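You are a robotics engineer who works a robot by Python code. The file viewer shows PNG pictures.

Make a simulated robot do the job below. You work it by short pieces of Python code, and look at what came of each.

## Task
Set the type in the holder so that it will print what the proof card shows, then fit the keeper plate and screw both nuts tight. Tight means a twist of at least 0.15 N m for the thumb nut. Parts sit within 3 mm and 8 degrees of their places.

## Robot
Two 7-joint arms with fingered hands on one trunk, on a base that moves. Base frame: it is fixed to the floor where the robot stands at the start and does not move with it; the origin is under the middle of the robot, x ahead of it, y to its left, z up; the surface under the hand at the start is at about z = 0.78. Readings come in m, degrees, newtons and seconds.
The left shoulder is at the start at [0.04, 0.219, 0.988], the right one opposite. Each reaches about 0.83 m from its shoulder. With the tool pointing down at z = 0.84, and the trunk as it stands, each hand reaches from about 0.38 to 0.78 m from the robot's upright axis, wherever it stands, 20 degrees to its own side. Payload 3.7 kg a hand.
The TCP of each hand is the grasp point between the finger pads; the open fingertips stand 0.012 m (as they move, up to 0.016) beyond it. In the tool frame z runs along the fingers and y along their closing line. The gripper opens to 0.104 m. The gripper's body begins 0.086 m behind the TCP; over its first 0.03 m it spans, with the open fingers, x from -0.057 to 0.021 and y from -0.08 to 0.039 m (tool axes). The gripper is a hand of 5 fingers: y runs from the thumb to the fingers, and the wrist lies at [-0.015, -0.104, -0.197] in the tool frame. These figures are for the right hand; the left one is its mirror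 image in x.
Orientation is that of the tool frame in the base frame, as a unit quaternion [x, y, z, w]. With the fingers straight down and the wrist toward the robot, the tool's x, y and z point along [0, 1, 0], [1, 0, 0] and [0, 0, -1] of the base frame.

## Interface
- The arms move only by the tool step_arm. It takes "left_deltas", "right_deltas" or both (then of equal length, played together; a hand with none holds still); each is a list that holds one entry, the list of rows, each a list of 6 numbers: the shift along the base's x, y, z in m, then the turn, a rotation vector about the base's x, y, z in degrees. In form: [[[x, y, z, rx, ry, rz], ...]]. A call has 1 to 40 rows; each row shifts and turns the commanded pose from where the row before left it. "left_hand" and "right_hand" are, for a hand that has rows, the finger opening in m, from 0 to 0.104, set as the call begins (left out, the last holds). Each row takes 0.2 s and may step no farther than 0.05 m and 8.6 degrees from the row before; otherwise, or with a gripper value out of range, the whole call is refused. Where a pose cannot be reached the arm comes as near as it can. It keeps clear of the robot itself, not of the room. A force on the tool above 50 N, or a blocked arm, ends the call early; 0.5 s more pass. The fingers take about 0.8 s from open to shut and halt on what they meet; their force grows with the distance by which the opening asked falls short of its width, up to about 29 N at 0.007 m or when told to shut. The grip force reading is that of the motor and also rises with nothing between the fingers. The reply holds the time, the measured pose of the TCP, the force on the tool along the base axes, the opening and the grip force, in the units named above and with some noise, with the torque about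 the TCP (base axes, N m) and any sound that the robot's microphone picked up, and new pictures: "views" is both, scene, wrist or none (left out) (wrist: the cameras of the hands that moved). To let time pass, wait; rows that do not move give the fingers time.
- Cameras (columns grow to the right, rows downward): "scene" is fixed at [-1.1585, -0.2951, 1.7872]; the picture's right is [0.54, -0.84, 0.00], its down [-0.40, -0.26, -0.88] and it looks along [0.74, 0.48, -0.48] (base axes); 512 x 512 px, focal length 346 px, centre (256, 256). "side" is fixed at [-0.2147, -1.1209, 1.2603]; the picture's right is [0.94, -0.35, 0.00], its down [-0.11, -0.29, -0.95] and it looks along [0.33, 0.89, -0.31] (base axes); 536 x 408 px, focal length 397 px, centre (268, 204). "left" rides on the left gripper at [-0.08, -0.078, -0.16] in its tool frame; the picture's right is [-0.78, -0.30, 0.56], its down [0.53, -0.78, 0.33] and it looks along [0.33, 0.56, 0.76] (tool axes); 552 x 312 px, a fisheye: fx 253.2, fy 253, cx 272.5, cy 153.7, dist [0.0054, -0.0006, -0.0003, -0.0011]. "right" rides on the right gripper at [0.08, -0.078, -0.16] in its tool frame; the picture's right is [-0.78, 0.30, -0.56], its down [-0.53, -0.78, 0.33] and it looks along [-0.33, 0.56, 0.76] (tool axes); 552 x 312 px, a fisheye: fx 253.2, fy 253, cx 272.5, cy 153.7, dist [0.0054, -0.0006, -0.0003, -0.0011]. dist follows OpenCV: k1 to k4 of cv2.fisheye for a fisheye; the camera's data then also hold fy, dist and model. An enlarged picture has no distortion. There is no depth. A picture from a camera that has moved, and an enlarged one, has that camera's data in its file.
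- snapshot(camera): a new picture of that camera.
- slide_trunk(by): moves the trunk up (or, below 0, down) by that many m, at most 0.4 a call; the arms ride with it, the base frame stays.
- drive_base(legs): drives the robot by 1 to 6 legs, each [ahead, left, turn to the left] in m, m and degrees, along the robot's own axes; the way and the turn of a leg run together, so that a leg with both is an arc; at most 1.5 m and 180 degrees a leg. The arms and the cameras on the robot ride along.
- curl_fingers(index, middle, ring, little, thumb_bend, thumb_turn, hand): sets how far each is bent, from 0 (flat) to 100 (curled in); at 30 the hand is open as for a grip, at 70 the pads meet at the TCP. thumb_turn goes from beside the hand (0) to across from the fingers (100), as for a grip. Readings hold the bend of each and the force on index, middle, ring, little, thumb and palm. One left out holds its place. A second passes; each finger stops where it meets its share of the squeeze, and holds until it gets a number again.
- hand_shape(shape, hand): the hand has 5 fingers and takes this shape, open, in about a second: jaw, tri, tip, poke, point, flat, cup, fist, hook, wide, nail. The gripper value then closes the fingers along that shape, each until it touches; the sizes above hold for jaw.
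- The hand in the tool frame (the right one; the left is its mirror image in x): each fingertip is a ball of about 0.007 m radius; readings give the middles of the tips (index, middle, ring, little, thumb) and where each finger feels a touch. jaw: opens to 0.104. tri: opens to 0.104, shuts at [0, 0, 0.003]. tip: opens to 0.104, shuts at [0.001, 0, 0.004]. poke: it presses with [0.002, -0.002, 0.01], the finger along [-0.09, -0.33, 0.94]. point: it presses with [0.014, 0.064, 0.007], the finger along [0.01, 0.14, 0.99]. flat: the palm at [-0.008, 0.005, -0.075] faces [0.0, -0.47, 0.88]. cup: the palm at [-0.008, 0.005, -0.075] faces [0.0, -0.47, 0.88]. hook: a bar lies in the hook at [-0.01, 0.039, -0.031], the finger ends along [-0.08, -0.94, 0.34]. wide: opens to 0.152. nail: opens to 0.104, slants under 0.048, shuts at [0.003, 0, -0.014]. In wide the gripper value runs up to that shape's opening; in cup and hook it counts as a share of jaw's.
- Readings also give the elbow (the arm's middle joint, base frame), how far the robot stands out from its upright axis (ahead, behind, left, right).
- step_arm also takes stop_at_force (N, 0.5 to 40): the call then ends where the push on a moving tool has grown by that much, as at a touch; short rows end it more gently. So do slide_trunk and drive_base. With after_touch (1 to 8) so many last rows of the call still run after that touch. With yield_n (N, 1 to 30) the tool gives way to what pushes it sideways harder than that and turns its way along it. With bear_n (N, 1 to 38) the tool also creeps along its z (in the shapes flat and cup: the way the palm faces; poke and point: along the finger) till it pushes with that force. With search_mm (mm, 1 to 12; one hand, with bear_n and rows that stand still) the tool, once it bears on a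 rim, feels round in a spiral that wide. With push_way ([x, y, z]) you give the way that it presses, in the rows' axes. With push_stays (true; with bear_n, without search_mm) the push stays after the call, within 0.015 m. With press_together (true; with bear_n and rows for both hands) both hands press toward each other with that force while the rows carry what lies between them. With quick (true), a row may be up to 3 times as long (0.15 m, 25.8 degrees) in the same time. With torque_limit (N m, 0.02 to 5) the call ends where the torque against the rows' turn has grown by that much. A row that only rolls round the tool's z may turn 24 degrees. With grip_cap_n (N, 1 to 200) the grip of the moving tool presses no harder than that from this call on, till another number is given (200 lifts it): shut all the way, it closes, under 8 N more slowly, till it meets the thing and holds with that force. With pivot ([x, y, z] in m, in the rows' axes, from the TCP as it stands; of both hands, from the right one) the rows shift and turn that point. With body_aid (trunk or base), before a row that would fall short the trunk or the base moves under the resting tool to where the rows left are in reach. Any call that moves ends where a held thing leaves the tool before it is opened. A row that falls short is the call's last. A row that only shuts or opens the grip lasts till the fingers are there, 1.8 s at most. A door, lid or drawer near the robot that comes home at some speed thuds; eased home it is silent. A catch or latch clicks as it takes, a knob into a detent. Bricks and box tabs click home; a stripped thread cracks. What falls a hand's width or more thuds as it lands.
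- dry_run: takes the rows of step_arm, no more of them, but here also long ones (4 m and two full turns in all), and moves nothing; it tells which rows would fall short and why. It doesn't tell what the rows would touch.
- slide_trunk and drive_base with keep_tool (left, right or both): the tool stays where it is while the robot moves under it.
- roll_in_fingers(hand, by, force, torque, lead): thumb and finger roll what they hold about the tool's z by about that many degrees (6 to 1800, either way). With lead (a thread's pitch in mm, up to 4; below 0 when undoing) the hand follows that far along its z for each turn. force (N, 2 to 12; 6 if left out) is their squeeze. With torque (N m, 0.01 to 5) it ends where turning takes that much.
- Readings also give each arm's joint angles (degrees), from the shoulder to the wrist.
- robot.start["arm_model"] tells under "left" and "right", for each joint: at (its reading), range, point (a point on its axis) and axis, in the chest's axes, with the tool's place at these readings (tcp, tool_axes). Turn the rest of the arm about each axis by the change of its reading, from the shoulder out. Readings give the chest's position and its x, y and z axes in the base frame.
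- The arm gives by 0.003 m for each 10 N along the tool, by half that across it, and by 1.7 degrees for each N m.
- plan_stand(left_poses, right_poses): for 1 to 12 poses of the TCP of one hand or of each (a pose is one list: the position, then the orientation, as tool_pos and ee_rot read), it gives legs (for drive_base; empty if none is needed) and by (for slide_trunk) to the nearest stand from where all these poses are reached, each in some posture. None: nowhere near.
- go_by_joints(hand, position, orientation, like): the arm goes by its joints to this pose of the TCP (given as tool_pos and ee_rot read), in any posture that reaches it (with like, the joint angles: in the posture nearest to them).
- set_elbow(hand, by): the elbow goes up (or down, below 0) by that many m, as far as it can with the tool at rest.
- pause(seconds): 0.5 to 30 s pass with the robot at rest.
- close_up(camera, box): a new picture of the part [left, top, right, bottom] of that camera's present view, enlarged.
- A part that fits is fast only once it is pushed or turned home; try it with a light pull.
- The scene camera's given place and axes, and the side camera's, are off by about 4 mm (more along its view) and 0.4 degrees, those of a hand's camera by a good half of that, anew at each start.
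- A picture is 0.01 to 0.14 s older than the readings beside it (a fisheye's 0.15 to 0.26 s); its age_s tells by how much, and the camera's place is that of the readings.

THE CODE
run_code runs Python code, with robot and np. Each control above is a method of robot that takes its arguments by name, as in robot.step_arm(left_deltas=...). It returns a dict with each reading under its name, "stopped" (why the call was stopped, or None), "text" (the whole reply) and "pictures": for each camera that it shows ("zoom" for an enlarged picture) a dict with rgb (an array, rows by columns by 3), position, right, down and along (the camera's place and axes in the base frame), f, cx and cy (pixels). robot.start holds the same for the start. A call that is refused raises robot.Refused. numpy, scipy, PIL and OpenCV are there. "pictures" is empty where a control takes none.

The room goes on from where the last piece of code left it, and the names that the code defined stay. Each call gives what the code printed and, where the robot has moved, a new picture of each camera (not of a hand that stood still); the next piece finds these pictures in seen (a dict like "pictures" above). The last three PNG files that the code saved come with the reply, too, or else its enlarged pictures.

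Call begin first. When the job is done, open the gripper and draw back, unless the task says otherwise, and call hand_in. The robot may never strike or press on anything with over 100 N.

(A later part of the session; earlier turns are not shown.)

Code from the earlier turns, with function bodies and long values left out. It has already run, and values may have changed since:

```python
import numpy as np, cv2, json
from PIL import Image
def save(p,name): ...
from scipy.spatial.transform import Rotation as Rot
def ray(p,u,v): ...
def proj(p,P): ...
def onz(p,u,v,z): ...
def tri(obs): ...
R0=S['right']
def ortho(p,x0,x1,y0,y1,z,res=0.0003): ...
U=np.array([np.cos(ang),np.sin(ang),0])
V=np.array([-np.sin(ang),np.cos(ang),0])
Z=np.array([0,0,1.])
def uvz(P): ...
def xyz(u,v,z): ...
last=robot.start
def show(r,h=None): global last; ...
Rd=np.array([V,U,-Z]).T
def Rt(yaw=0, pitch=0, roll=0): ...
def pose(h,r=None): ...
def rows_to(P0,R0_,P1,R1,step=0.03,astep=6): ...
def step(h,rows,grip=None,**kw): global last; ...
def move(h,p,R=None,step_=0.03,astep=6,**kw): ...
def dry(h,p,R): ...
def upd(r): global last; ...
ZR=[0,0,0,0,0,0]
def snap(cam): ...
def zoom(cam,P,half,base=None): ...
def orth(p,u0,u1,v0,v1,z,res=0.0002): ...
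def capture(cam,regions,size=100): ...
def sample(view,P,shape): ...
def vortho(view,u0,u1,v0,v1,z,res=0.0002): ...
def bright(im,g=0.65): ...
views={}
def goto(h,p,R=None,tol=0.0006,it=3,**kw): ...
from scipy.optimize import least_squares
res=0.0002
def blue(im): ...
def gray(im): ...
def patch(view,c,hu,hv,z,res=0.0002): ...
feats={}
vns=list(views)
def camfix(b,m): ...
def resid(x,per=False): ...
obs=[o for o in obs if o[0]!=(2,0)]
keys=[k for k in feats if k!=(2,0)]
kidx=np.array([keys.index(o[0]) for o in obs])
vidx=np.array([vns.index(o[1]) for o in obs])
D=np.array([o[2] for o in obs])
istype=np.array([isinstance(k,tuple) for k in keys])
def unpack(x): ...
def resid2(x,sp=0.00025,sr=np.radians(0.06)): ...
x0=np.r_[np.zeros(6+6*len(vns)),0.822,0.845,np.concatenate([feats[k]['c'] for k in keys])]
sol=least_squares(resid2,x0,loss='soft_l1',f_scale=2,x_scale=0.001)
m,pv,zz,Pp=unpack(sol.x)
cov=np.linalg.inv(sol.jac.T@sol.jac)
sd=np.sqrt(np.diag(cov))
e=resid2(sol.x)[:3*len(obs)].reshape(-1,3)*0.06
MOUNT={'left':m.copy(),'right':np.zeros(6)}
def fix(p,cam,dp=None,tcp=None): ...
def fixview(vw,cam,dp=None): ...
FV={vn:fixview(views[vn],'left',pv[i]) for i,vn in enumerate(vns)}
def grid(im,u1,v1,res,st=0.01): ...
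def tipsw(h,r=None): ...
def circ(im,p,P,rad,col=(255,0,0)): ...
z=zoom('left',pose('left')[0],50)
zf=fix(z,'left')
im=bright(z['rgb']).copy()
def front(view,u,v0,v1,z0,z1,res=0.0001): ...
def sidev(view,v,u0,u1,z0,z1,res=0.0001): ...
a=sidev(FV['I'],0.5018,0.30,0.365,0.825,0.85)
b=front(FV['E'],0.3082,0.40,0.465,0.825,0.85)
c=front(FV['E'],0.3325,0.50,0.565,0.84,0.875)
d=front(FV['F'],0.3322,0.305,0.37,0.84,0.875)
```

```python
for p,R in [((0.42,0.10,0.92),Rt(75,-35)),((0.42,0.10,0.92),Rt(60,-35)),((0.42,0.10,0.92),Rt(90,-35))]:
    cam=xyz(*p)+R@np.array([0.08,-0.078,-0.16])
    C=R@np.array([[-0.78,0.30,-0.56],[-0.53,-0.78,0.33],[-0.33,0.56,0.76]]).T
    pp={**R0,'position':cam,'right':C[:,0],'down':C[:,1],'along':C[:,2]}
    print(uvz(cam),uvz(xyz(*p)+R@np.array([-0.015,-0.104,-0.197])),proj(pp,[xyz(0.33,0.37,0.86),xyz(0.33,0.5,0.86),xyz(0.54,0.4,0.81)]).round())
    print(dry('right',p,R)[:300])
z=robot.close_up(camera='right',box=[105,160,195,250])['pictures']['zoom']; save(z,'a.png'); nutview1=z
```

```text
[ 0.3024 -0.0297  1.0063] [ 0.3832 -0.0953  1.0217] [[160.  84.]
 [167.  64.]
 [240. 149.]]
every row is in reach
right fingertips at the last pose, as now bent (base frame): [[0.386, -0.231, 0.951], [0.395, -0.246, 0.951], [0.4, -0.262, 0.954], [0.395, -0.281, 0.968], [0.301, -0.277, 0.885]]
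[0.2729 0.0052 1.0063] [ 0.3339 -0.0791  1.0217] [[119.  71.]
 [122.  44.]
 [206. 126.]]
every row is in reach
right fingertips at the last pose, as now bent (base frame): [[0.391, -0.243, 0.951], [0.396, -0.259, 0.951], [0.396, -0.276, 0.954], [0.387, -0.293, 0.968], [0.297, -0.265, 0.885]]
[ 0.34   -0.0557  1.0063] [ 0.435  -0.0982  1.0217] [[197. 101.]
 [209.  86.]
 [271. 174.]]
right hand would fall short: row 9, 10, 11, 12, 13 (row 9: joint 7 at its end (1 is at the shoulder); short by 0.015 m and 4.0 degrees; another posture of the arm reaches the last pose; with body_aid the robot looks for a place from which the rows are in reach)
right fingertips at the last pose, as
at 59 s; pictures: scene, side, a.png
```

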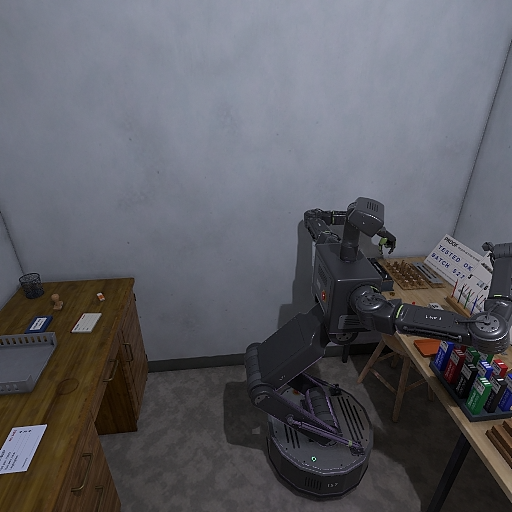

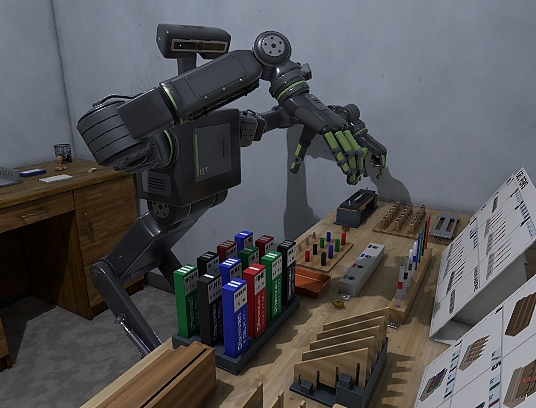

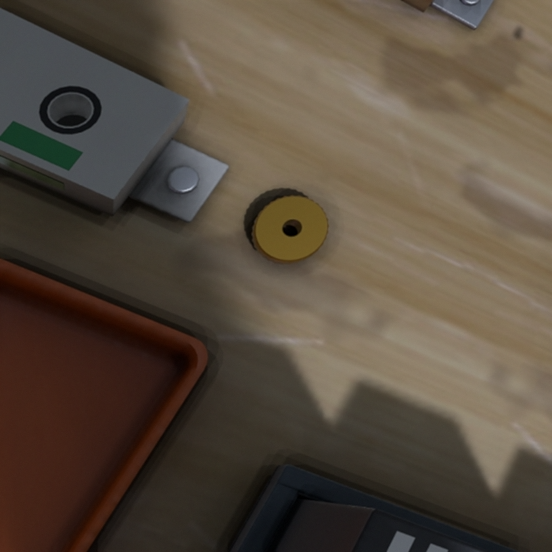

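```python
print(uvz(onz(nutview1,291,228,0.79)))
r=upd(robot.hand_shape(shape='tip',hand='right')); r=step('right',[ZR],grip=0.03)
r=move('right',(0.44,0.12,1.04),Rt(72,-35)); show(r,'right')
r=move('right',(0.44,0.13,0.93),Rt(72,-35)); show(r,'right')
upd(robot.pause(seconds=0.6))
z=zoom('right',pose('left')[0]+[0,0,0.02],50); save(z,'a.png')
```

```text
[ 0.4823 -0.1601  0.79  ]
t 66.0 stopped None
right uvz [0.4381 0.0912 1.0451] q [0.576, 0.768, 0.234, 0.156] F [-0.3214 -0.383   0.5   ] w 0.0311 g 0.0 elbow [ 0.2604 -0.3607  1.1139] J [94.9, 27.8, -83.7, 98.6, -89.4, 28.2, -172.8]
t 66.6 stopped None
right uvz [0.4405 0.0988 1.0256] q [0.571, 0.77, 0.237, 0.16] F [-0.0863  0.9862 -0.2   ] w 0.0311 g 0.0 elbow [ 0.2611 -0.3572  1.1214] J [97.5, 27.2, -90.9, 98.4, -88.1, 21.3, -173.1]
at 67 s; pictures: scene, right, side, a.png
```

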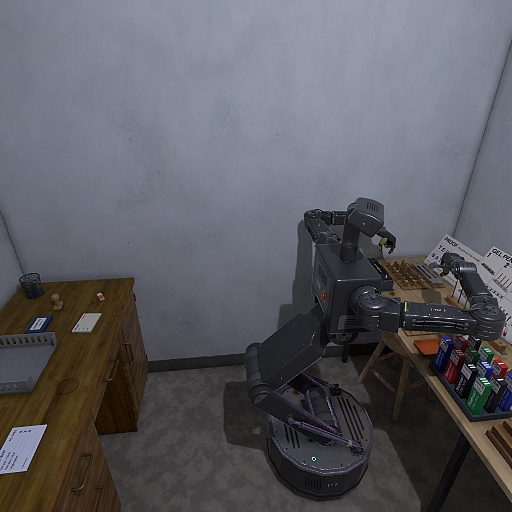

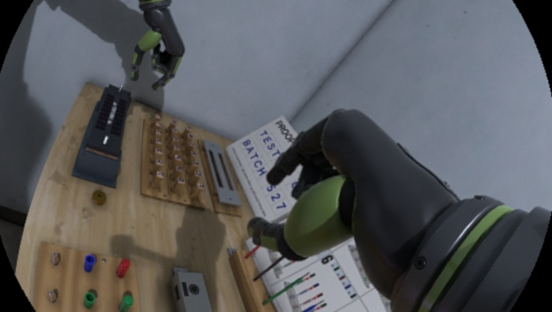

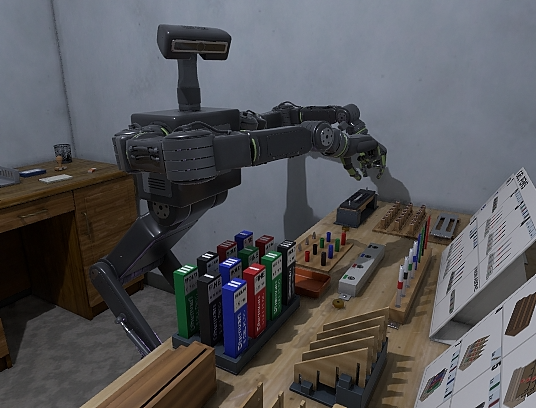

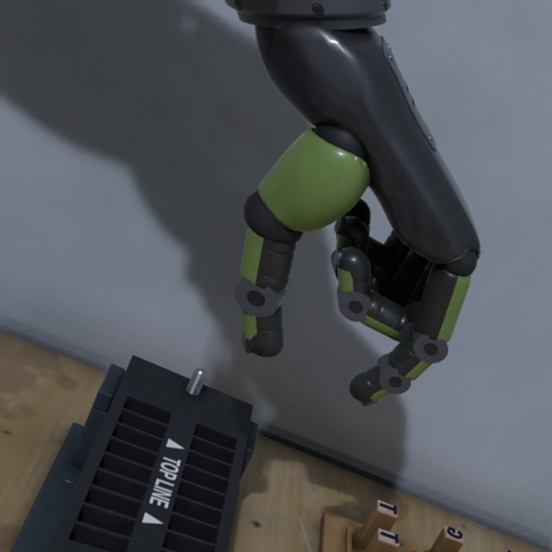

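```python
def quat(R): return [float(x) for x in Rot.from_matrix(R).as_quat()]
r=upd(robot.go_by_joints(hand='right',position=[float(x) for x in xyz(0.44,0.10,1.03)],orientation=quat(Rt(72,-35)),like=[97,27,-90,98,92,-21,7])); show(r,'right')
r=move('right',(0.44,0.13,0.93),Rt(72,-35)); show(r,'right')
r=step('left',[ZR]*2,grip=0.016)
upd(robot.pause(seconds=0.6))
P=pose('left')[0]; print(uvz(P),last['left_fingertips'],last['left_gripper_width'])
z=zoom('right',P+[0,0,0.02],45); save(z,'a.png')
p=uvz(P); vw=dict(base=z,tiles=[])
im=bright(sidev(vw,p[1],p[0]-0.05,p[0]+0.05,p[2]-0.02,p[2]+0.06)); Image.fromarray(im).save('b.png')
```

```text
t 71.8 stopped None
right uvz [0.4402 0.1004 1.0295] q [0.534, 0.79, 0.249, 0.167] F [ 0.   0.  -0.4] w 0.0311 g 0.1 elbow [ 0.2688 -0.354   1.0763] J [86.4, 26.2, -77.1, 95.9, 96.3, -29.8, -8.4]
t 73.0 stopped None
right uvz [0.438  0.1271 0.93  ] q [0.533, 0.791, 0.249, 0.169] F [-0.6401  0.015   0.2   ] w 0.0311 g 0.1 elbow [ 0.2623 -0.3339  1.0189] J [76.1, 22.4, -81.9, 93.6, 86.6, -21.6, -9.8]
[0.3689 0.4523 0.9289] [[-0.0011, 0.0146, 0.0039], [0.0092, -0.0041, -0.0467], [0.0253, -0.0067, -0.0558], [0.0368, -0.0087, -0.063], [-0.0002, -0.0159, 0.0033]] 0.0148
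at 75 s; pictures: scene, right, left, side, a.png, b.png
```

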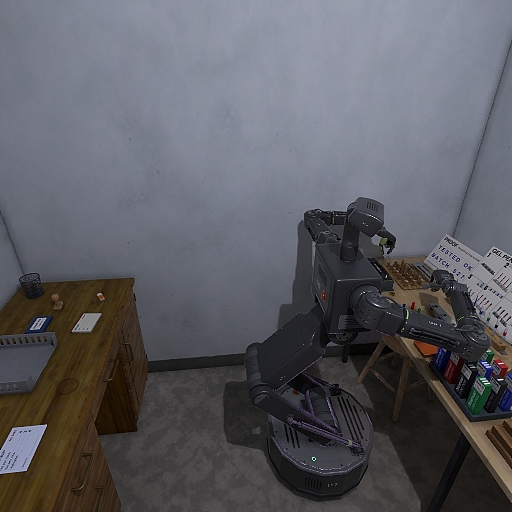

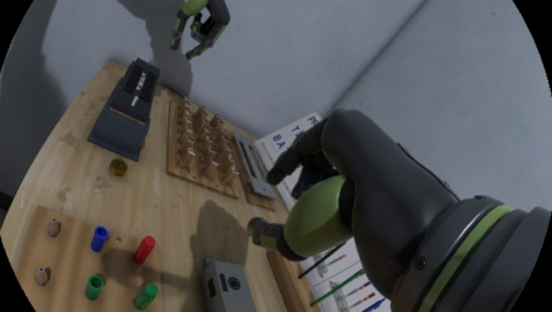

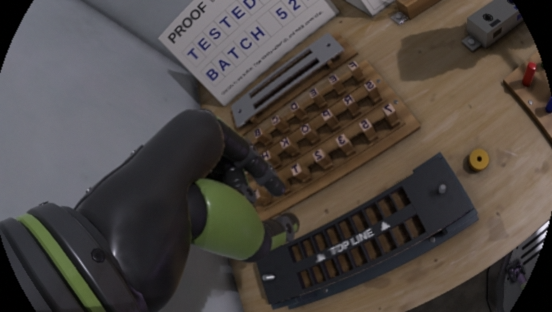

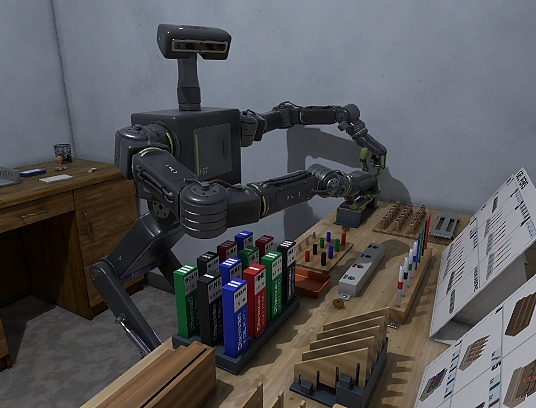

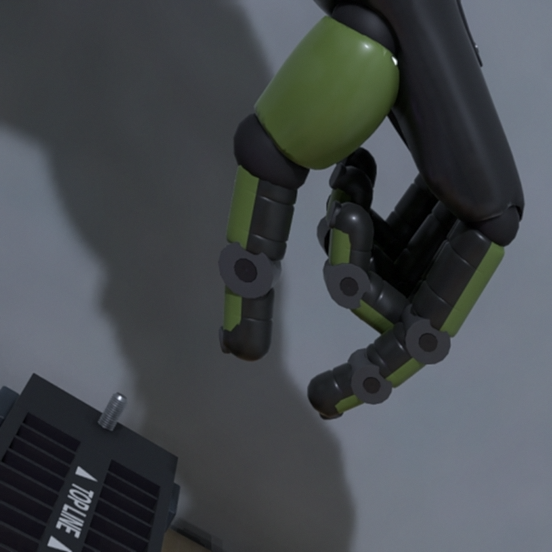

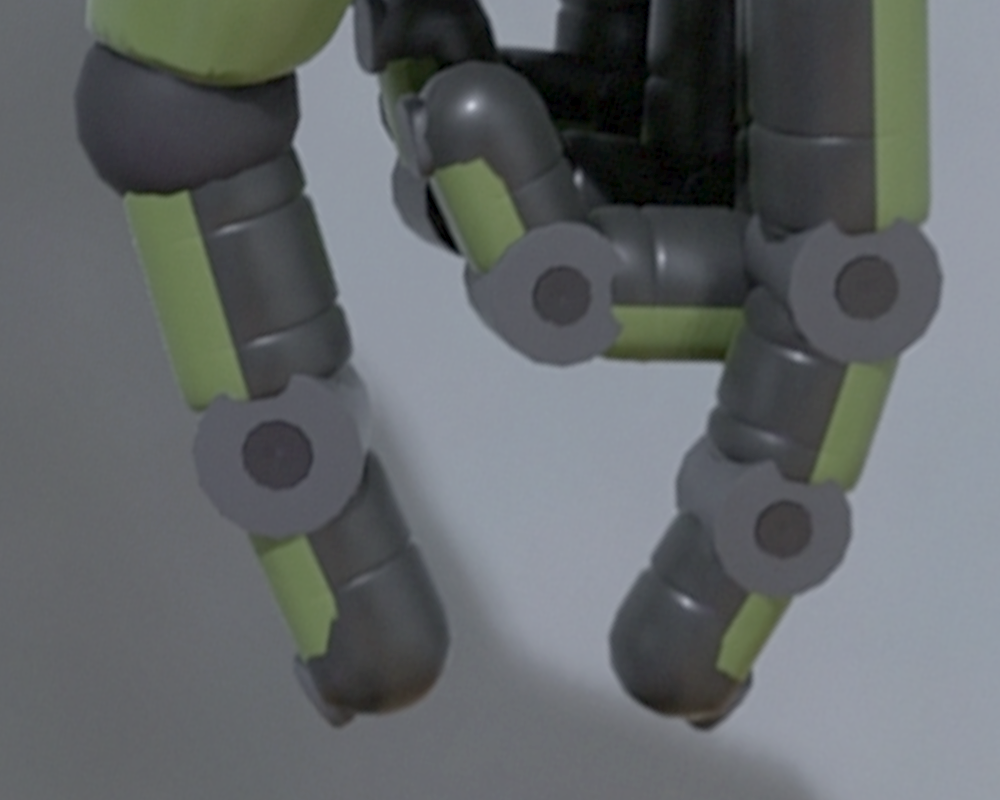

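```python
r=upd(robot.set_elbow(hand='right',by=0.07)); show(r,'right')
upd(robot.pause(seconds=0.6))
HOLD=(0.29,0.38,0.31,0.56,0.845); TRAY=(0.43,0.56,0.31,0.55,0.82)
vr=capture('right',[HOLD,TRAY],size=70); print(len(vr['tiles']))
known={k:uvz(P) for k,P in zip(keys,Pp)}
def match_known(vw,thr=0.7,m=0.012):
    out=[]
    for key,c in known.items():
        F=feats[key]
        T=F['f'](patch(FV[F['ref']],c,*F['h'],c[2])); T=cv2.GaussianBlur(T,(0,0),2)
        I=F['f'](patch(vw,c,F['h'][0]+m,F['h'][1]+m,c[2]))
        M=cv2.matchTemplate(I,T,cv2.TM_CCOEFF_NORMED); _,mx,_,(x,y)=cv2.minMaxLoc(M)
        if mx<thr or min(x,y)==0 or x>=M.shape[1]-1 or y>=M.shape[0]-1: continue
        out.append((key,xyz(c[0]+m-y*res,c[1]+m-x*res,c[2]),mx))
    return out
mk=match_known(vr,0.6)
for k,P,mx in mk: print(k,(uvz(P)-known[k])*1000,round(mx,2))
Image.fromarray(bright(vortho(vr,0.29,0.56,0.31,0.56,0.8206,0.0003))).save('a.png')
```

```text
t 75.9 stopped None
right uvz [0.4381 0.1268 0.9298] q [0.533, 0.791, 0.249, 0.168] F [-0.346  -0.1013 -0.6   ] w 0.0311 g 0.0 elbow [ 0.2749 -0.3291  1.0866] J [90.2, 22.1, -101.1, 93.5, 104.3, -7.1, -15.3]
6
(0, 0) [2.8 3.  0. ] 0.85
(0, 1) [2.8 2.8 0. ] 0.87
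(0, 2) [3. 3. 0.] 0.88
(0, 3) [3.2 3.  0. ] 0.88
(0, 4) [3.2 3.  0. ] 0.9
(0, 5) [3.2 3.  0. ] 0.91
(0, 6) [3.4 3.  0. ] 0.92
(1, 0) [2.8 2.6 0. ] 0.82
(1, 1) [2.8 2.6 0. ] 0.9
(1, 2) [2.8 2.4 0. ] 0.87
(1, 3) [3.  2.6 0. ] 0.85
(1, 4) [3.2 2.6 0. ] 0.88
(1, 5) [3.2 2.6 0. ] 0.9
(1, 6) [3.6 2.8 0. ] 0.88
(2, 1) [2.6 2.4 0. ] 0.87
(2, 2) [2.8 2.2 0. ] 0.89
(2, 3) [3.  2.2 0. ] 0.89
(2, 4) [3.2 2.4 0. ] 0.88
(2, 5) [3.4 2.4 0. ] 0.91
(2, 6) [3.4 2.4 0. ] 0.92
a1 [3.4 1.2 0. ] 0.98
a2 [3.6 1.2 0. ] 0.99
TO [3.4 1.2 0. ] 0.96
LI [3.4 1.2 0. ] 0.96
NE [3.6 1.2 0. ] 0.96
at 76 s; pictures: scene, side, a.png
```

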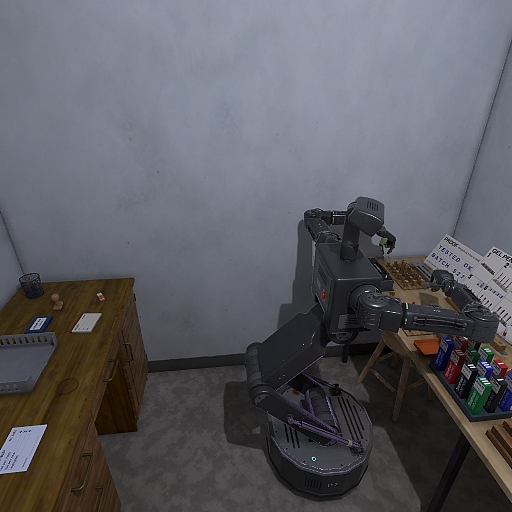

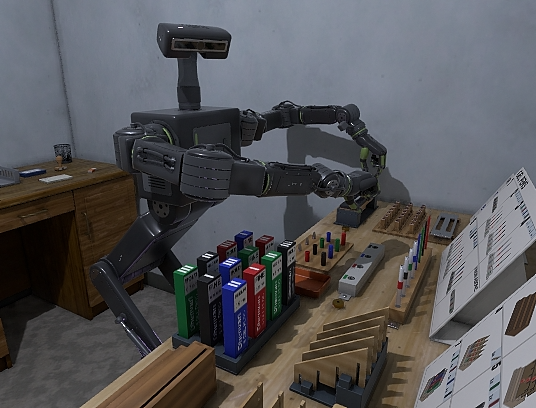

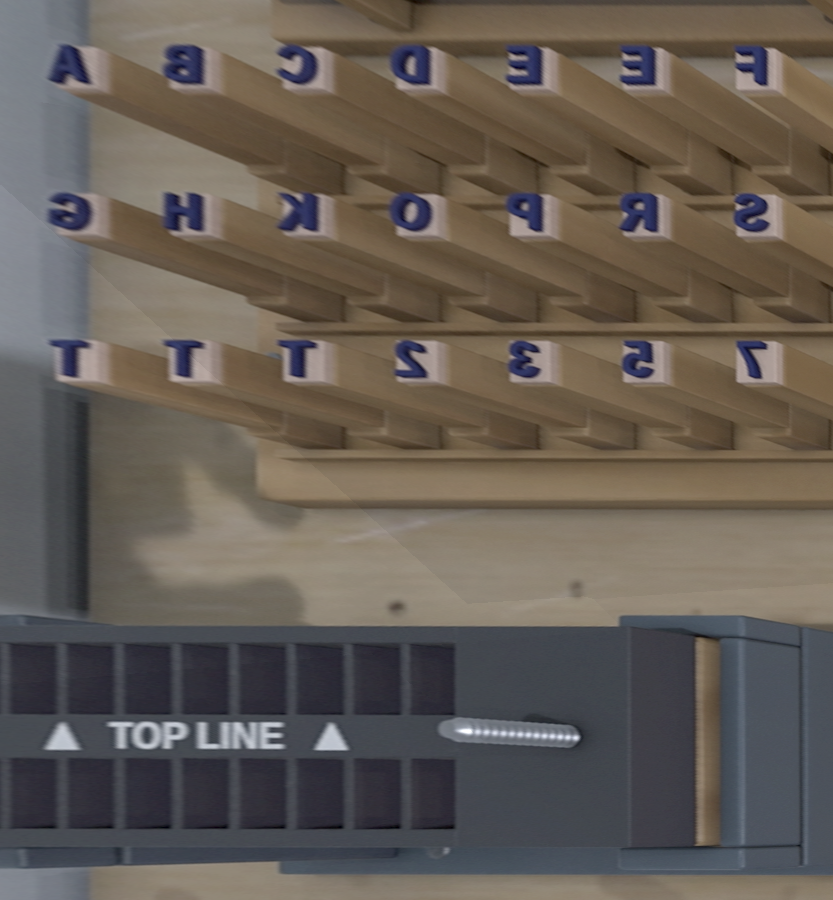

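```python
def fitmount(b,mk):
    C0=np.array([b['right'],b['down'],b['along']])
    ds=np.array([C0@(P-b['position'])/np.linalg.norm(P-b['position']) for k,P,_ in mk]); X=np.array([xyz(*known[k]) for k,_,_ in mk])
    def f(m):
        o,C=camfix(b,m); w=ds@C.T; q=X-o; e=q-w*(q*w).sum(1)[:,None]
        return np.r_[e.ravel()/0.0002,m[:3]/[0.0025,0.0025,0.004],m[3:]/np.radians(0.25)]
    s=least_squares(f,np.zeros(6),x_scale=0.001); print('mount',s.x[:3]*1000,np.degrees(s.x[3:]),'rms mm',np.sqrt(np.mean(s.fun[:-6]**2))*0.2); return s.x
MOUNT['right']=fitmount(vr['base'],mk)
RT=Rt(-0.3)
def traypos(i,j): return np.array([[0.5380,0.4940,0.4500][i]-0.00019*j,0.5362-0.03405*j])
def sockpos(row,k):
    v=0.4353+(k-4)*0.015
    return np.array([[0.3477,0.3178][row]+0.006*(v-0.4353),v])
def line(im,p,pts,col,closed=True):
    q=proj(p,np.array(pts)); cv2.polylines(im,[np.round((q-0.5)*16).astype(np.int32)],closed,col,1,cv2.LINE_AA,4)
def rect(c,z,hu,hv): return [xyz(c[0]+a*hu,c[1]+b*hv,z) for a,b in((1,1),(1,-1),(-1,-1),(-1,1))]
def drawtype(im,p,c,ztop,col=(0,255,0)):
    line(im,p,rect(c,ztop,0.0061,0.0061),col); line(im,p,rect(c,ztop-0.032,0.0088,0.0061),col)
def look(P,hl=32,hr=22,draw=None,name='a.png',g=0.6):
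    ims=[];ps=[]
    for cam,h in(('left',hl),('right',hr)):
        b=fix(snap(cam),cam); z=fix(zoom(cam,P,h,b),cam); im=bright(z['rgb'],g).copy()
        if draw: draw(im,z)
        ims.append(im); ps.append(z)
    Image.fromarray(np.hstack(ims)).save(name); return ps
OFF=np.array([0.0004,0.0008])
c=traypos(1,2)
step('left',[ZR],grip=0.022)
r=move('left',(*(c+OFF),0.88),RT)
r=goto('left',(*(c+OFF),0.838),RT,step_=0.015); show(r,'left'); print(c+OFF,r['left_fingertips'])
def dr(im,p):
    drawtype(im,p,c,0.819)
    for i in(0,4): circ(im,p,tipsw('left')[i],0.007)
ps=look(xyz(*c,0.818),draw=dr)
```

```text
mount [-2.0139 -0.9688 -5.3796] [-0.2     0.1022  0.1068] rms mm 0.07305239386175254
t 82.4 stopped None
left uvz [0.4943 0.4688 0.8386] q [0.94, 0.34, -0.003, 0.004] F [ 0.3707 -0.1805  0.7   ] w 0.0206 g 0.0 elbow [0.0941 0.5124 1.0502] J [63.8, 72.9, -65.5, 82.0, 76.3, -51.4, 11.2]
[0.494  0.4689] [[0.0002, 0.0167, 0.0035], [0.0092, -0.0041, -0.0467], [0.0253, -0.0067, -0.0558], [0.0368, -0.0087, -0.063], [-0.0002, -0.0195, 0.0034]]
at 82 s; pictures: scene, left, side, a.png
```

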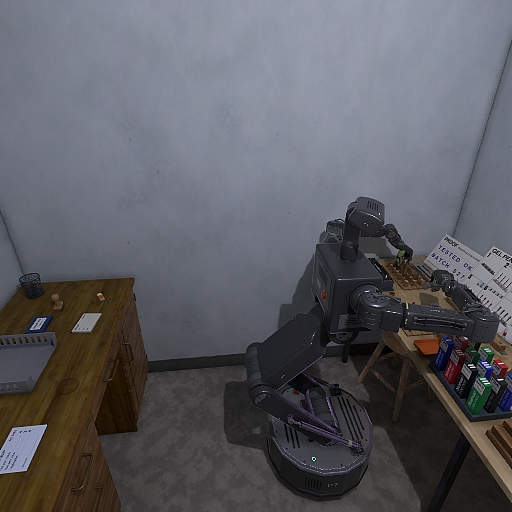

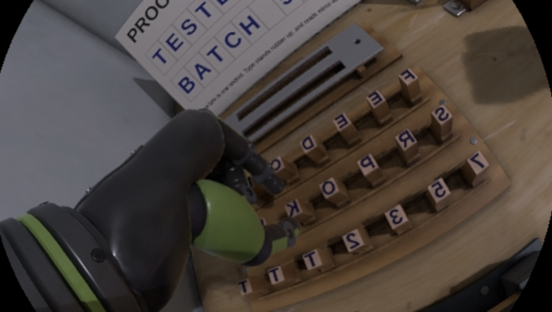

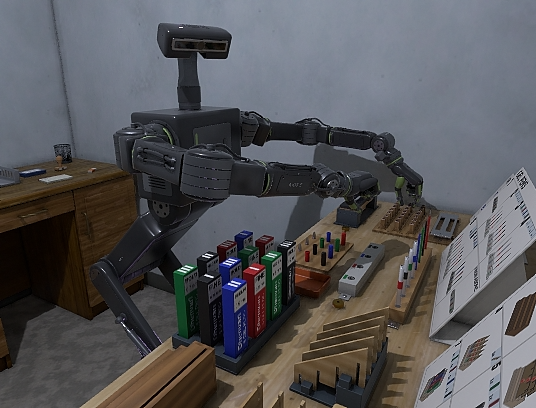

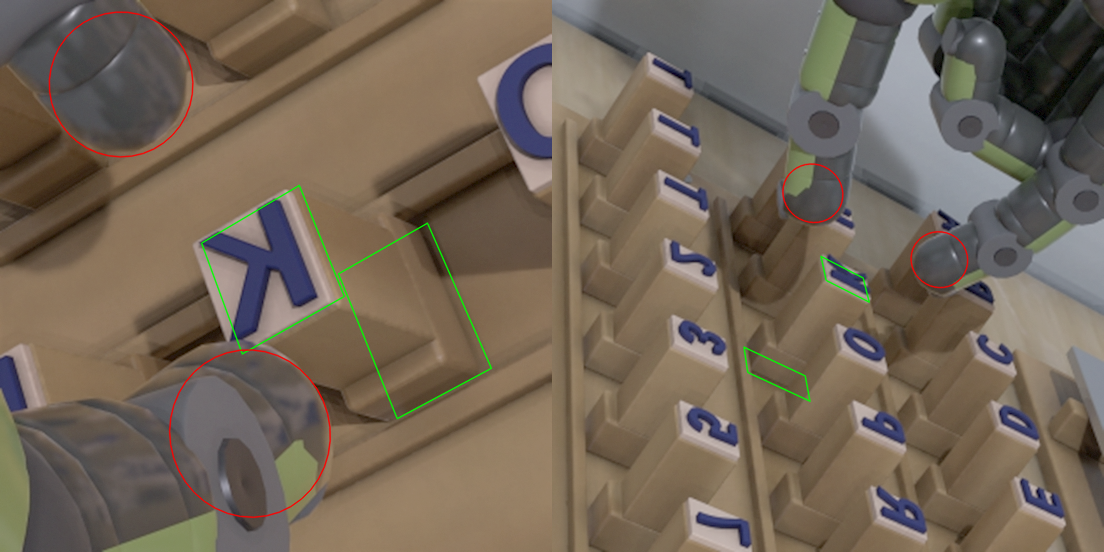

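```python
r=goto('left',(c[0]+0.0008,c[1]+0.0012,0.8185),RT,step_=0.008,stop_at_force=4); show(r,'left')
r=step('left',[ZR]*3,grip=0.0,grip_cap_n=6); show(r,'left')
r=upd(robot.pause(seconds=0.5)); print(r['text'])
ps=look(xyz(*c,0.812),draw=dr)
```

```text
t 86.3 stopped None
left uvz [0.4919 0.4686 0.8186] q [0.942, 0.336, 0.0, 0.001] F [-0.2421  0.3337  0.2   ] w 0.0206 g 0.1 elbow [0.0949 0.5084 1.0422] J [61.6, 72.4, -66.0, 81.5, 75.7, -48.9, 10.9]
t 88.0 stopped None
left uvz [0.4921 0.4687 0.8186] q [0.942, 0.336, 0.0, 0.001] F [0.4376 0.6771 0.9   ] w 0.0117 g 6.0 elbow [0.0949 0.5084 1.0422] J [61.6, 72.5, -66.0, 81.5, 75.7, -48.9, 10.9]
t: 88.5
left_tool_pos: [0.6753, -0.0756, 0.8186]
left_ee_rot: [0.942, 0.336, 0.0, 0.001]
left_contact_force: [0.3, -0.1, 0.8]
left_mean force: [0.29, -0.01, 0.11]
left_torque: [-0.02, 0.0, 0.0]
left_gripper_width: 0.0117
left_grasp_force: 5.8
left_shape: tip
left_bend: [67.0, 100.0, 100.0, 100.0, 65.0, 100.0]
left_finger forces: [5.5, 0.1, 0.1, 0.0, 5.2, 0.0]
left_fingertips: [[-0.0007, 0.01, 0.0042], [0.008, -0.0017, -0.0574], [0.0253, -0.006, -0.0647], [0.0366, -0.0069, -0.0708], [0.0006, -0.0126, 0.0018]]
left_touch: [[-0.0005, 0.0064, 0.0042], -, -, -, [0.0, -0.0071, 0.0022]]
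left_joint angles: [61.6, 72.5, -66.0, 81.5, 75.7, -48.9, 10.9]
left_elbow: [0.4505, 0.2541, 1.0422]
right_tool_pos: [0.3789, -0.2543, 0.9298]
right_ee_rot: [0.533, 0.791, 0.249, 0.168]
right_contact_force: [0.2, 0.3, 0.2]
right_mean force: [0.05, 0.04, -0.19]
right_torque: [0.0, 0.01, 0.0]
right_gripper_width: 0.0311
right_grasp_force: 0.0
right_shape: tip
right_bend: [58.0, 93.0, 95.0, 96.0, 58.0, 100.0]
right_finger forces: [0.0, 0.1, 0.0, 0.0, 0.0, 0.0]
right_fingertips: [[0.0008, 0.0213, 0.0039], [-0.0085, -0.0039, -0.0473], [-0.026, -0.0068, -0.0549], [-0.0371, -0.0082, -0.062], [0.0001, -0.0229, 0.0031]]
right_joint angles: [90.3, 22.1, -101.1, 93.6, 104.1, -7.1, -15.1]
right_elbow: [-0.0753, -0.4237, 1.0876]
trunk travel left (down, up): [-0.325, 0.146]
robot x, y, heading: [-0.038, 0.0437, -51.3]
stands out: [0.585, 0.385, 0.58, 0.385]
chest position: [-0.0385, 0.0425, 1.0889]
chest axes: [[0.6246, -0.781, -0.002], [0.781, 0.6246, -0.0019], [0.0028, -0.0004, 1.0]]
at 89 s; pictures: scene, left, side, a.png
```

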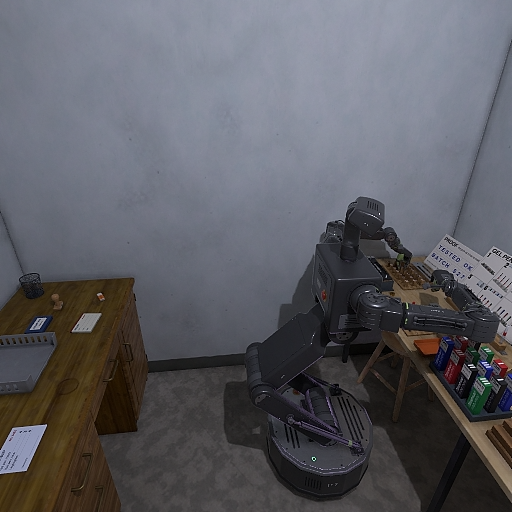

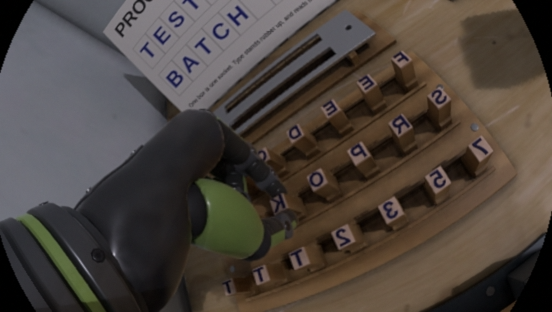

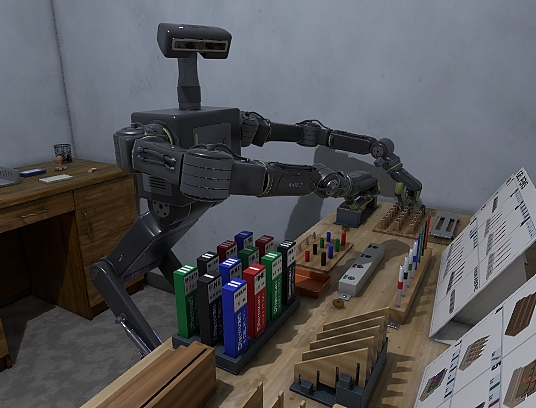

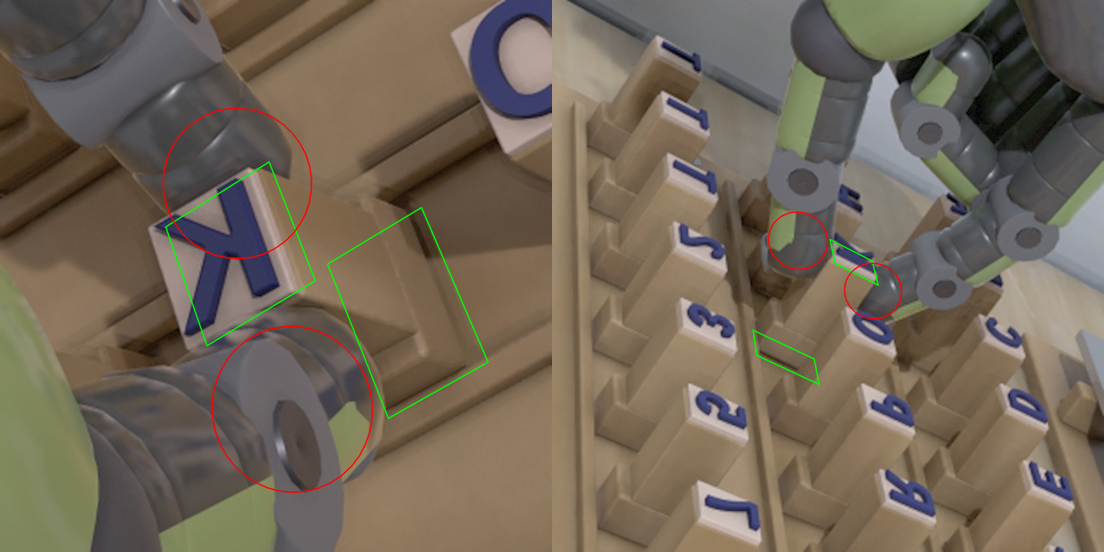

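```python
def err(h,p,R):
    P,Rm=pose(h); return (uvz(P)-np.array(p))*1000, np.degrees(uvz(Rot.from_matrix(Rm@R.T).as_rotvec()))
r=step('left',[[0,0,0.004,0,0,0]]*2+[[0,0,0.01,0,0,0]]*2+[[0,0,0.025,0,0,0]]*2); show(r,'left')
s=sockpos(0,8); tgt=(s[0]+0.001,s[1],0.89)
r=move('left',(tgt[0],tgt[1],0.897),RT); print(r['t'],err('left',(tgt[0],tgt[1],0.897),RT))
for i in range(3):
    r=upd(robot.pause(seconds=0.5)); print(r['t'],err('left',(tgt[0],tgt[1],0.897),RT))
for i in range(3):
    r=move('left',tgt,RT); print('m',r['t'],err('left',tgt,RT))
    r=upd(robot.pause(seconds=0.5)); print(r['t'],err('left',tgt,RT))
show(r,'left')
def drs(im,p):
    for row in(0,1):
        for k in range(9): line(im,p,rect(sockpos(row,k),0.8459,0.0094,0.0067),(0,255,255))
ps=look(xyz(*s,0.866),hl=40,hr=28,draw=drs)
```

```text
t 90.2 stopped None
left uvz [0.4938 0.4679 0.8973] q [0.942, 0.336, 0.0, 0.001] F [ 0.6648 -0.2967 -0.1   ] w 0.0117 g 6.0 elbow [0.0944 0.5092 1.0636] J [69.5, 73.2, -62.6, 83.0, 77.2, -60.1, 10.0]
91.7 (array([-0.5397, -0.4521, -1.    ]), array([-0.3909,  0.2655,  0.1781]))
92.2 (array([-0.4754, -0.3755, -0.7   ]), array([-0.3514,  0.3731,  0.1781]))
92.7 (array([-0.1936, -0.3509, -0.8   ]), array([-0.3514,  0.3731,  0.1781]))
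93.2 (array([-0.2579, -0.4275, -0.9   ]), array([-0.3514,  0.3731,  0.1781]))
m 93.8 (array([0.1947, 0.8898, 1.    ]), array([-0.079 , -0.2152,  0.0703]))
94.3 (array([0.1181, 0.954 , 0.9   ]), array([ 0.0286, -0.2547,  0.0703]))
m 94.9 (array([-1.2467, -1.2948, -0.4   ]), array([-0.079 , -0.2152,  0.0703]))
95.4 (array([-1.3233, -1.2305, -0.5   ]), array([ 0.0286, -0.2547,  0.0703]))
m 95.8 (array([ 0.2167, -0.173 , -0.1   ]), array([ 0.0503,  0.4697, -0.4386]))
96.3 (array([ 0.2933, -0.2373,  0.    ]), array([ 0.1184,  0.3227, -0.4386]))
t 96.3 stopped None
left uvz [0.3494 0.4951 0.89  ] q [0.942, 0.336, 0.0, -0.003] F [-0.074   0.8453  0.2   ] w 0.0117 g 5.7 elbow [-0.0444  0.5297  1.1218] J [60.1, 102.1, -66.1, 107.5, 88.2, -46.6, 9.7]
at 96 s; pictures: scene, left, side, a.png
```

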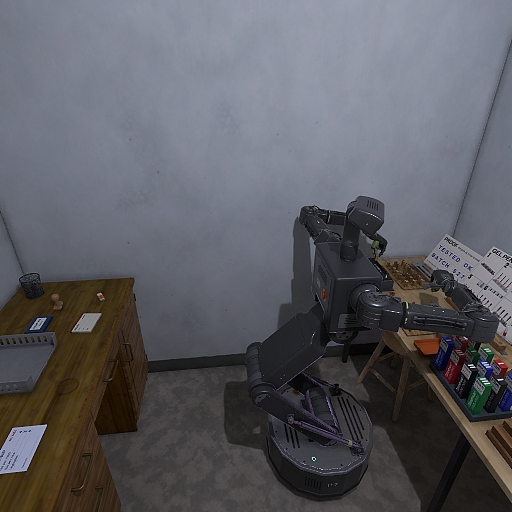

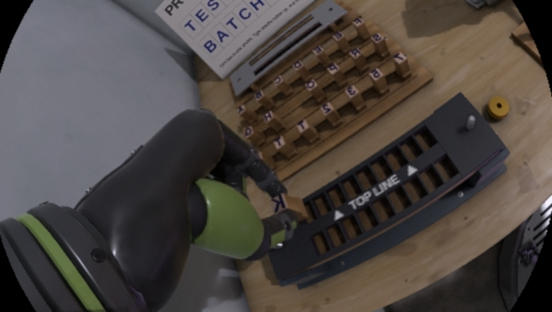

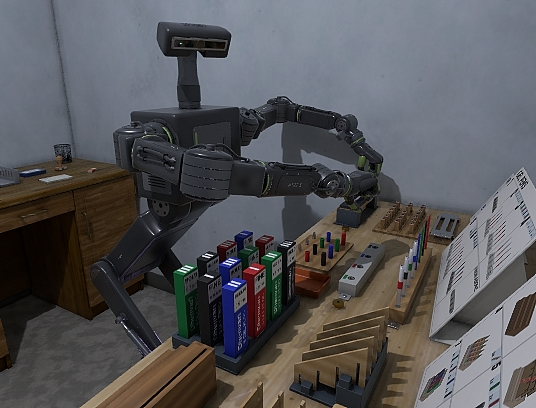

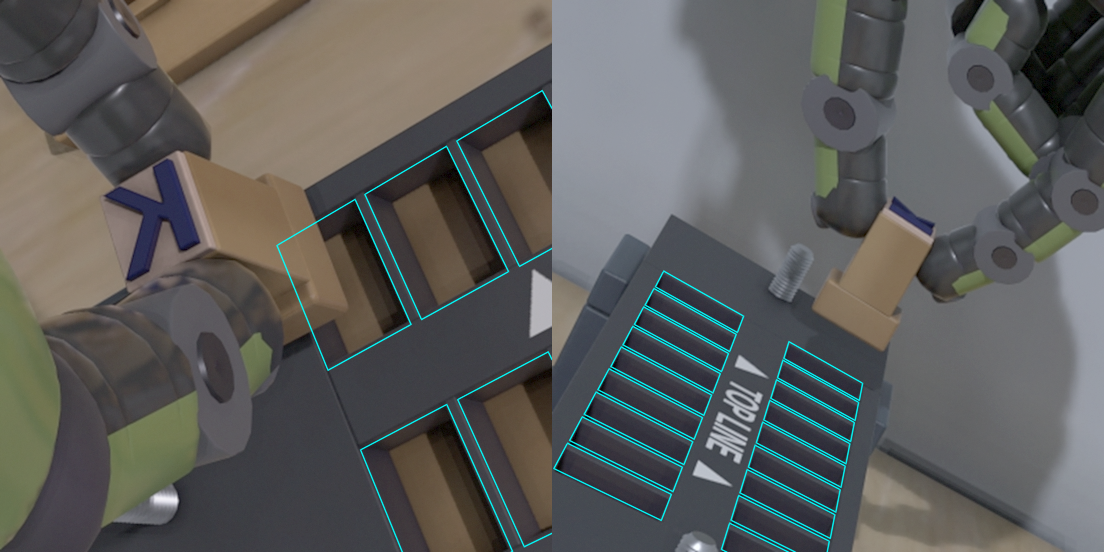

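```python
zr=fix(zoom('right',xyz(*s,0.872),18),'right'); zl=fix(zoom('left',xyz(*s,0.872),32),'left')
print(zr['f'],zl['f'])
a=sidev(dict(base=zr,tiles=[]),s[1]-0.0061,s[0]-0.02,s[0]+0.02,0.85,0.90,0.00007)
b=sidev(dict(base=zl,tiles=[]),s[1]-0.0061,s[0]-0.02,s[0]+0.02,0.85,0.90,0.00007)
Image.fromarray(bright(np.hstack([a,b]))).save('a.png')
Image.fromarray(np.hstack([cv2.resize(bright(z['rgb']),None,fx=1.4,fy=1.4,interpolation=cv2.INTER_CUBIC) for z in(zl,zr)])).save('b.png')
print(uvz(zr['position']),uvz(zl['position']))
```

```text
2059.2 2055.3
[0.3104 0.0019 1.0161] [0.2762 0.4193 1.0468]
at 96 s; pictures: a.png, b.png
```

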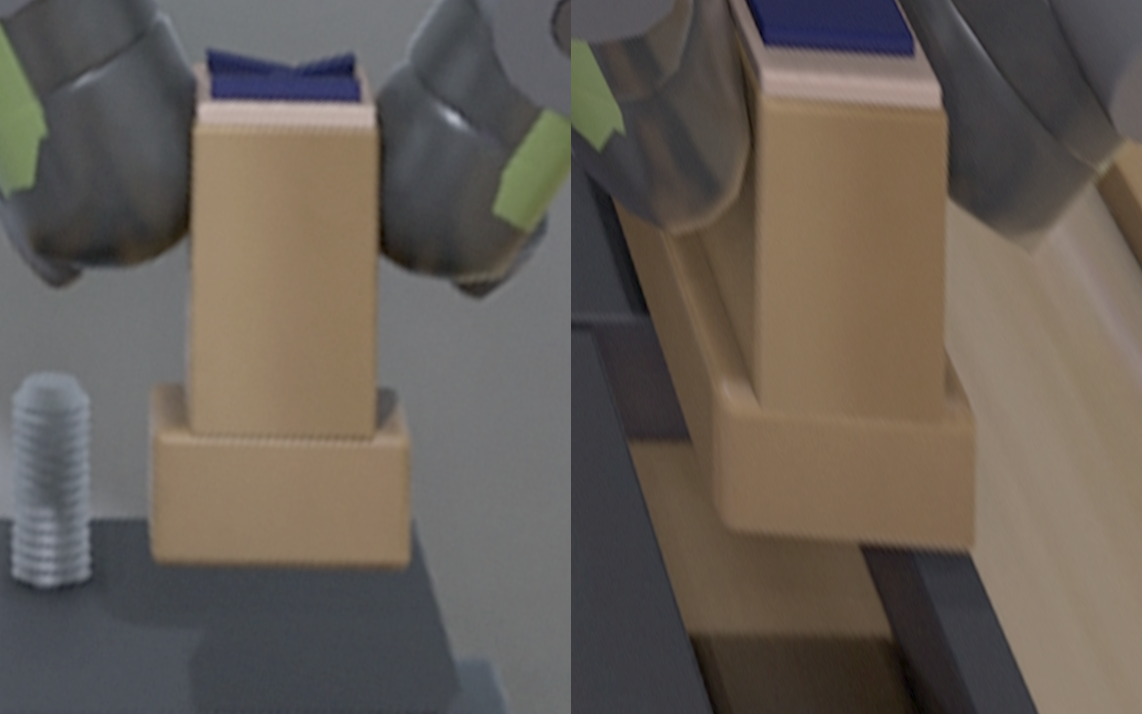

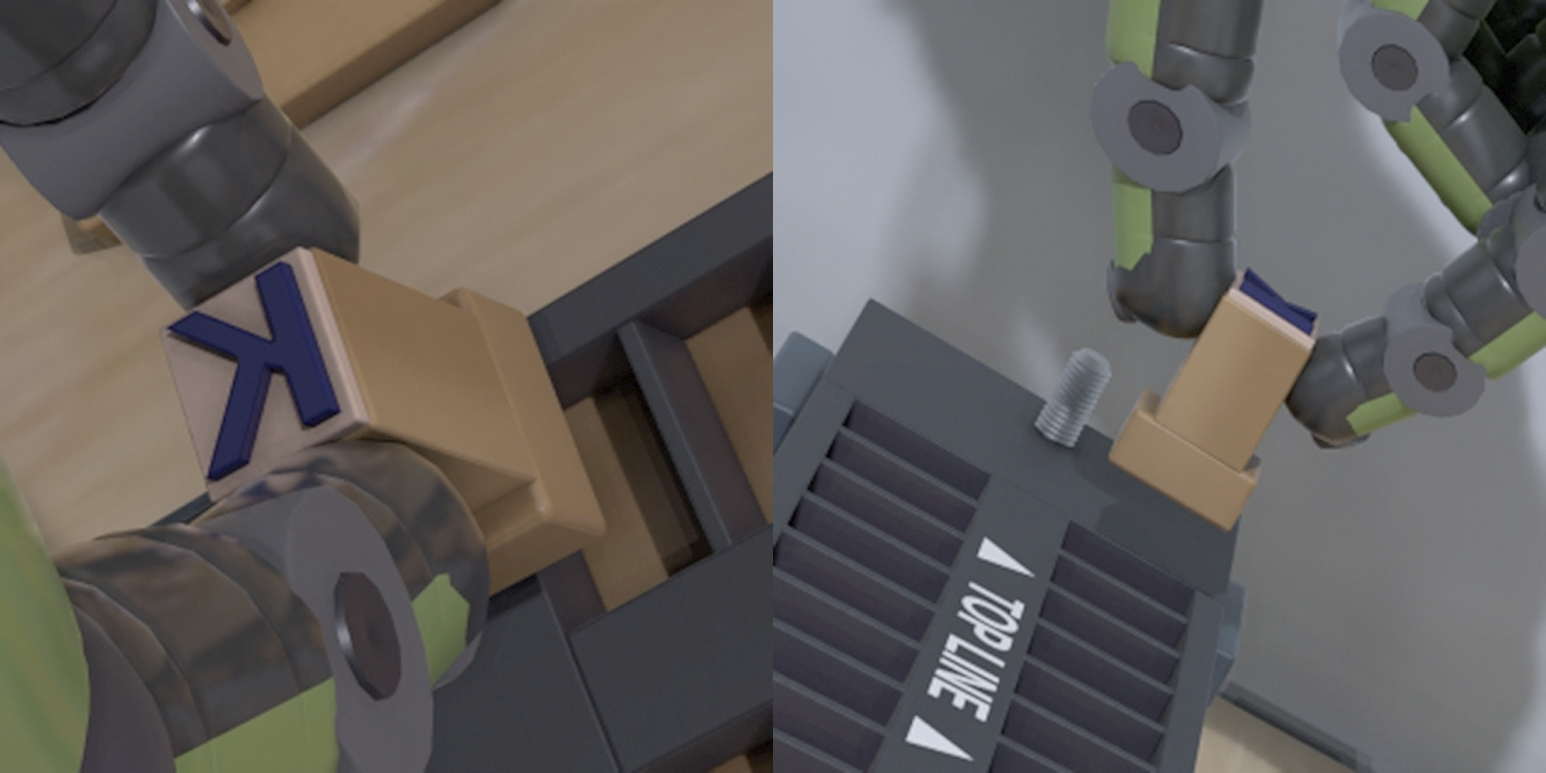

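```python
from scipy.ndimage import map_coordinates, gaussian_filter
B3=np.array([U,V,Z]).T
HB,HA,HF,HT,HS=0.0062,0.0065,0.009,0.031,0.009
def tsegs(cam):
    S_=[((-HF+.001,-HB,0),(HF-.001,-HB,0)),((HF,-HB,.001),(HF,-HB,HS-.001)),((-HA+.001,-HB,HT),(HA-.001,-HB,HT))]
    if cam=='right':
        S_+=[((-HF,0,.001),(-HF,0,HS-.001)),((-HA,0,HS+.004),(-HA,0,HT-.012)),((HA,-HB,HS+.004),(HA,-HB,HT-.012))]
    else:
        S_+=[((-HF,-HB+.001,0),(-HF,HB-.004,0)),((HA,-HB,HS+.002),(HA,-HB,HT-.001)),((HA-.0004,-HB+.001,HT+.001),(HA-.0004,HB-.001,HT+.001)),((-HA+.001,HB-.0003,HT+.001),(HA-.001,HB-.0003,HT+.001))]
    return np.array(S_,float)
def tworld(x,pts):
    R=Rot.from_rotvec(x[3:6]).as_matrix(); return (pts@R.T+x[:3])@B3.T
def hsegs(row,k,cam):
    S_=[]; zt=0.8459
    ks=[j for j in range(9) if k-3<=j<=k] if cam=='left' else [j for j in range(9) if k-4<=j<=k]
    for rw in (0,1):
        for j in ks:
            c=sockpos(rw,j)
            S_+=[((c[0]-.008,c[1]-.0067,zt),(c[0]+.008,c[1]-.0067,zt)),((c[0]-.0094,c[1]-.005,zt),(c[0]-.0094,c[1]+.005,zt))]
            if cam=='right': S_+=[((c[0]+.0094,c[1]-.005,zt),(c[0]+.0094,c[1]+.005,zt))]
    return np.array(S_,float)
def edgefit(items,x0,sig,radii=(0.0016,0.0009,0.0005),n=9):
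    # items: (picture, f(x)->(N,2,3) world segments)
    x=x0.copy(); t=np.linspace(0,1,n)
    ims=[gaussian_filter(p['rgb'].astype(np.float32)**0.6,(1.2,1.2,0)) for p,_ in items]
    for rad in radii:
        meas=[]
        for (p,f),im in zip(items,ims):
            sg=f(x); a=proj(p,sg[:,0]); b=proj(p,sg[:,1]); dist=((sg.mean((0,1))-p['position'])@p['along']); ppm=p['f']/dist
            d=b-a; d/=np.linalg.norm(d,axis=1)[:,None]; nr=np.stack([-d[:,1],d[:,0]],1)
            pts=a[:,None]+(b-a)[:,None]*t[None,:,None]
            Rr=max(2.5,rad*ppm); o=np.arange(-Rr-1,Rr+1.01,0.5)
            acc=0
            for al in(-1.5,0,1.5):
                q=pts[:,:,None]+nr[:,None,None]*o[None,None,:,None]+al*d[:,None,None]-0.5
                acc=acc+np.stack([map_coordinates(im[...,c],[q[...,1],q[...,0]],order=1,mode='nearest') for c in range(3)],-1)/3
            g=np.linalg.norm(acc[:,:,4:]-acc[:,:,:-4],axis=-1); oo=o[2:-2]
            gw=g*np.exp(-0.5*(oo/Rr)**2); i=gw.argmax(-1); gm=np.take_along_axis(g,i[...,None],-1)[...,0]
            inside=(pts[...,0]>3)&(pts[...,0]<im.shape[1]-3)&(pts[...,1]>3)&(pts[...,1]<im.shape[0]-3)
            w=np.clip(gm/1.5,0,1)*inside*(i>0)*(i<len(oo)-1)
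            meas.append((pts+nr[:,None]*oo[i][...,None],nr,w,ppm))
        def fr(x):
            out=[]
            for (p,f),(q,nr,w,ppm) in zip(items,meas):
                sg=f(x); a=proj(p,sg[:,0]); b=proj(p,sg[:,1]); pts=a[:,None]+(b-a)[:,None]*t[None,:,None]
                out.append((((pts-q)*nr[:,None]).sum(-1)*w/ppm/0.00015).ravel())
            return np.concatenate(out+[(x-x0)/sig])
        so=least_squares(fr,x,loss='cauchy',x_scale=sig); x=so.x
    e=np.abs(so.fun[:-len(x)]); ww=np.concatenate([m_[2].ravel() for m_ in meas])
    return x,float(((e<1.5)&(ww>0.3)).mean())
def shifted(p,d): return {**p,'position':p['position']-B3@d}
def measure(row,k,xg=None,name='a.png',verbose=True):
    s=sockpos(row,k); P,Rm=pose('left'); p=uvz(P)
    if xg is None:
        rv=uvz(Rot.from_matrix(Rm@Rd.T).as_rotvec()); xg=np.r_[p+Rot.from_rotvec(rv).apply(INH),rv]
    out={}
    for cam,ht,hh in(('left',34,55),('right',18,30)):
        b=fix(snap(cam),cam)
        zt=fix(zoom(cam,xyz(xg[0],xg[1],xg[2]+0.012),ht,b),cam)
        zh=fix(zoom(cam,xyz(0.333,s[1]-0.02,0.846),hh,b),cam)
        hs=hsegs(row,k,cam)
        d,q=edgefit([(zh,lambda x:(hs+x)@B3.T)],np.zeros(3),np.array([0.001,0.001,0.001]),radii=(0.0012,0.0006,0.0004))
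        out[cam]=(shifted(zt,d),shifted(zh,d),d,q)
    x,q=edgefit([(out[cam][0],(lambda x,cam=cam:tworld(x,tsegs(cam)))) for cam in out],xg,np.r_[[0.002]*3,[0.06]*3],radii=(0.002,0.0012,0.0007,0.0005))
    ims=[]
    for cam in out:
        pz=out[cam][0]; im=bright(pz['rgb'],0.6).copy()
        for sg in tworld(x,tsegs(cam)): line(im,pz,sg,(0,255,0),False)
        for rw in(0,1):
            for j in range(9): line(im,pz,rect(sockpos(rw,j),0.8459,0.0094,0.0067),(0,255,255) if (rw,j)!=(row,k) else (255,0,0))
        ims.append(im)
    if name: Image.fromarray(np.hstack(ims)).save(name)
    if verbose: print('holder shift L',out['left'][2]*1000,round(out['left'][3],2),'R',out['right'][2]*1000,round(out['right'][3],2),'| foot-socket mm',(x[:3]-np.r_[s,0.8459])*1000,'rot',np.degrees(x[3:]),'q',round(q,2))
    return x,q,np.hstack(ims),out
INH=np.array([-0.001,0.0005,-0.0302])
x,q,im,out=measure(0,8)
```

```text
holder shift L [ 0.6543  0.336  -0.4291] 0.88 R [ 0.0674 -3.6649  0.68  ] 0.93 | foot-socket mm [-0.6031  0.4703 15.0445] rot [ 0.1614  1.0867 -1.7685] q 0.79
at 96 s; pictures: a.png
```

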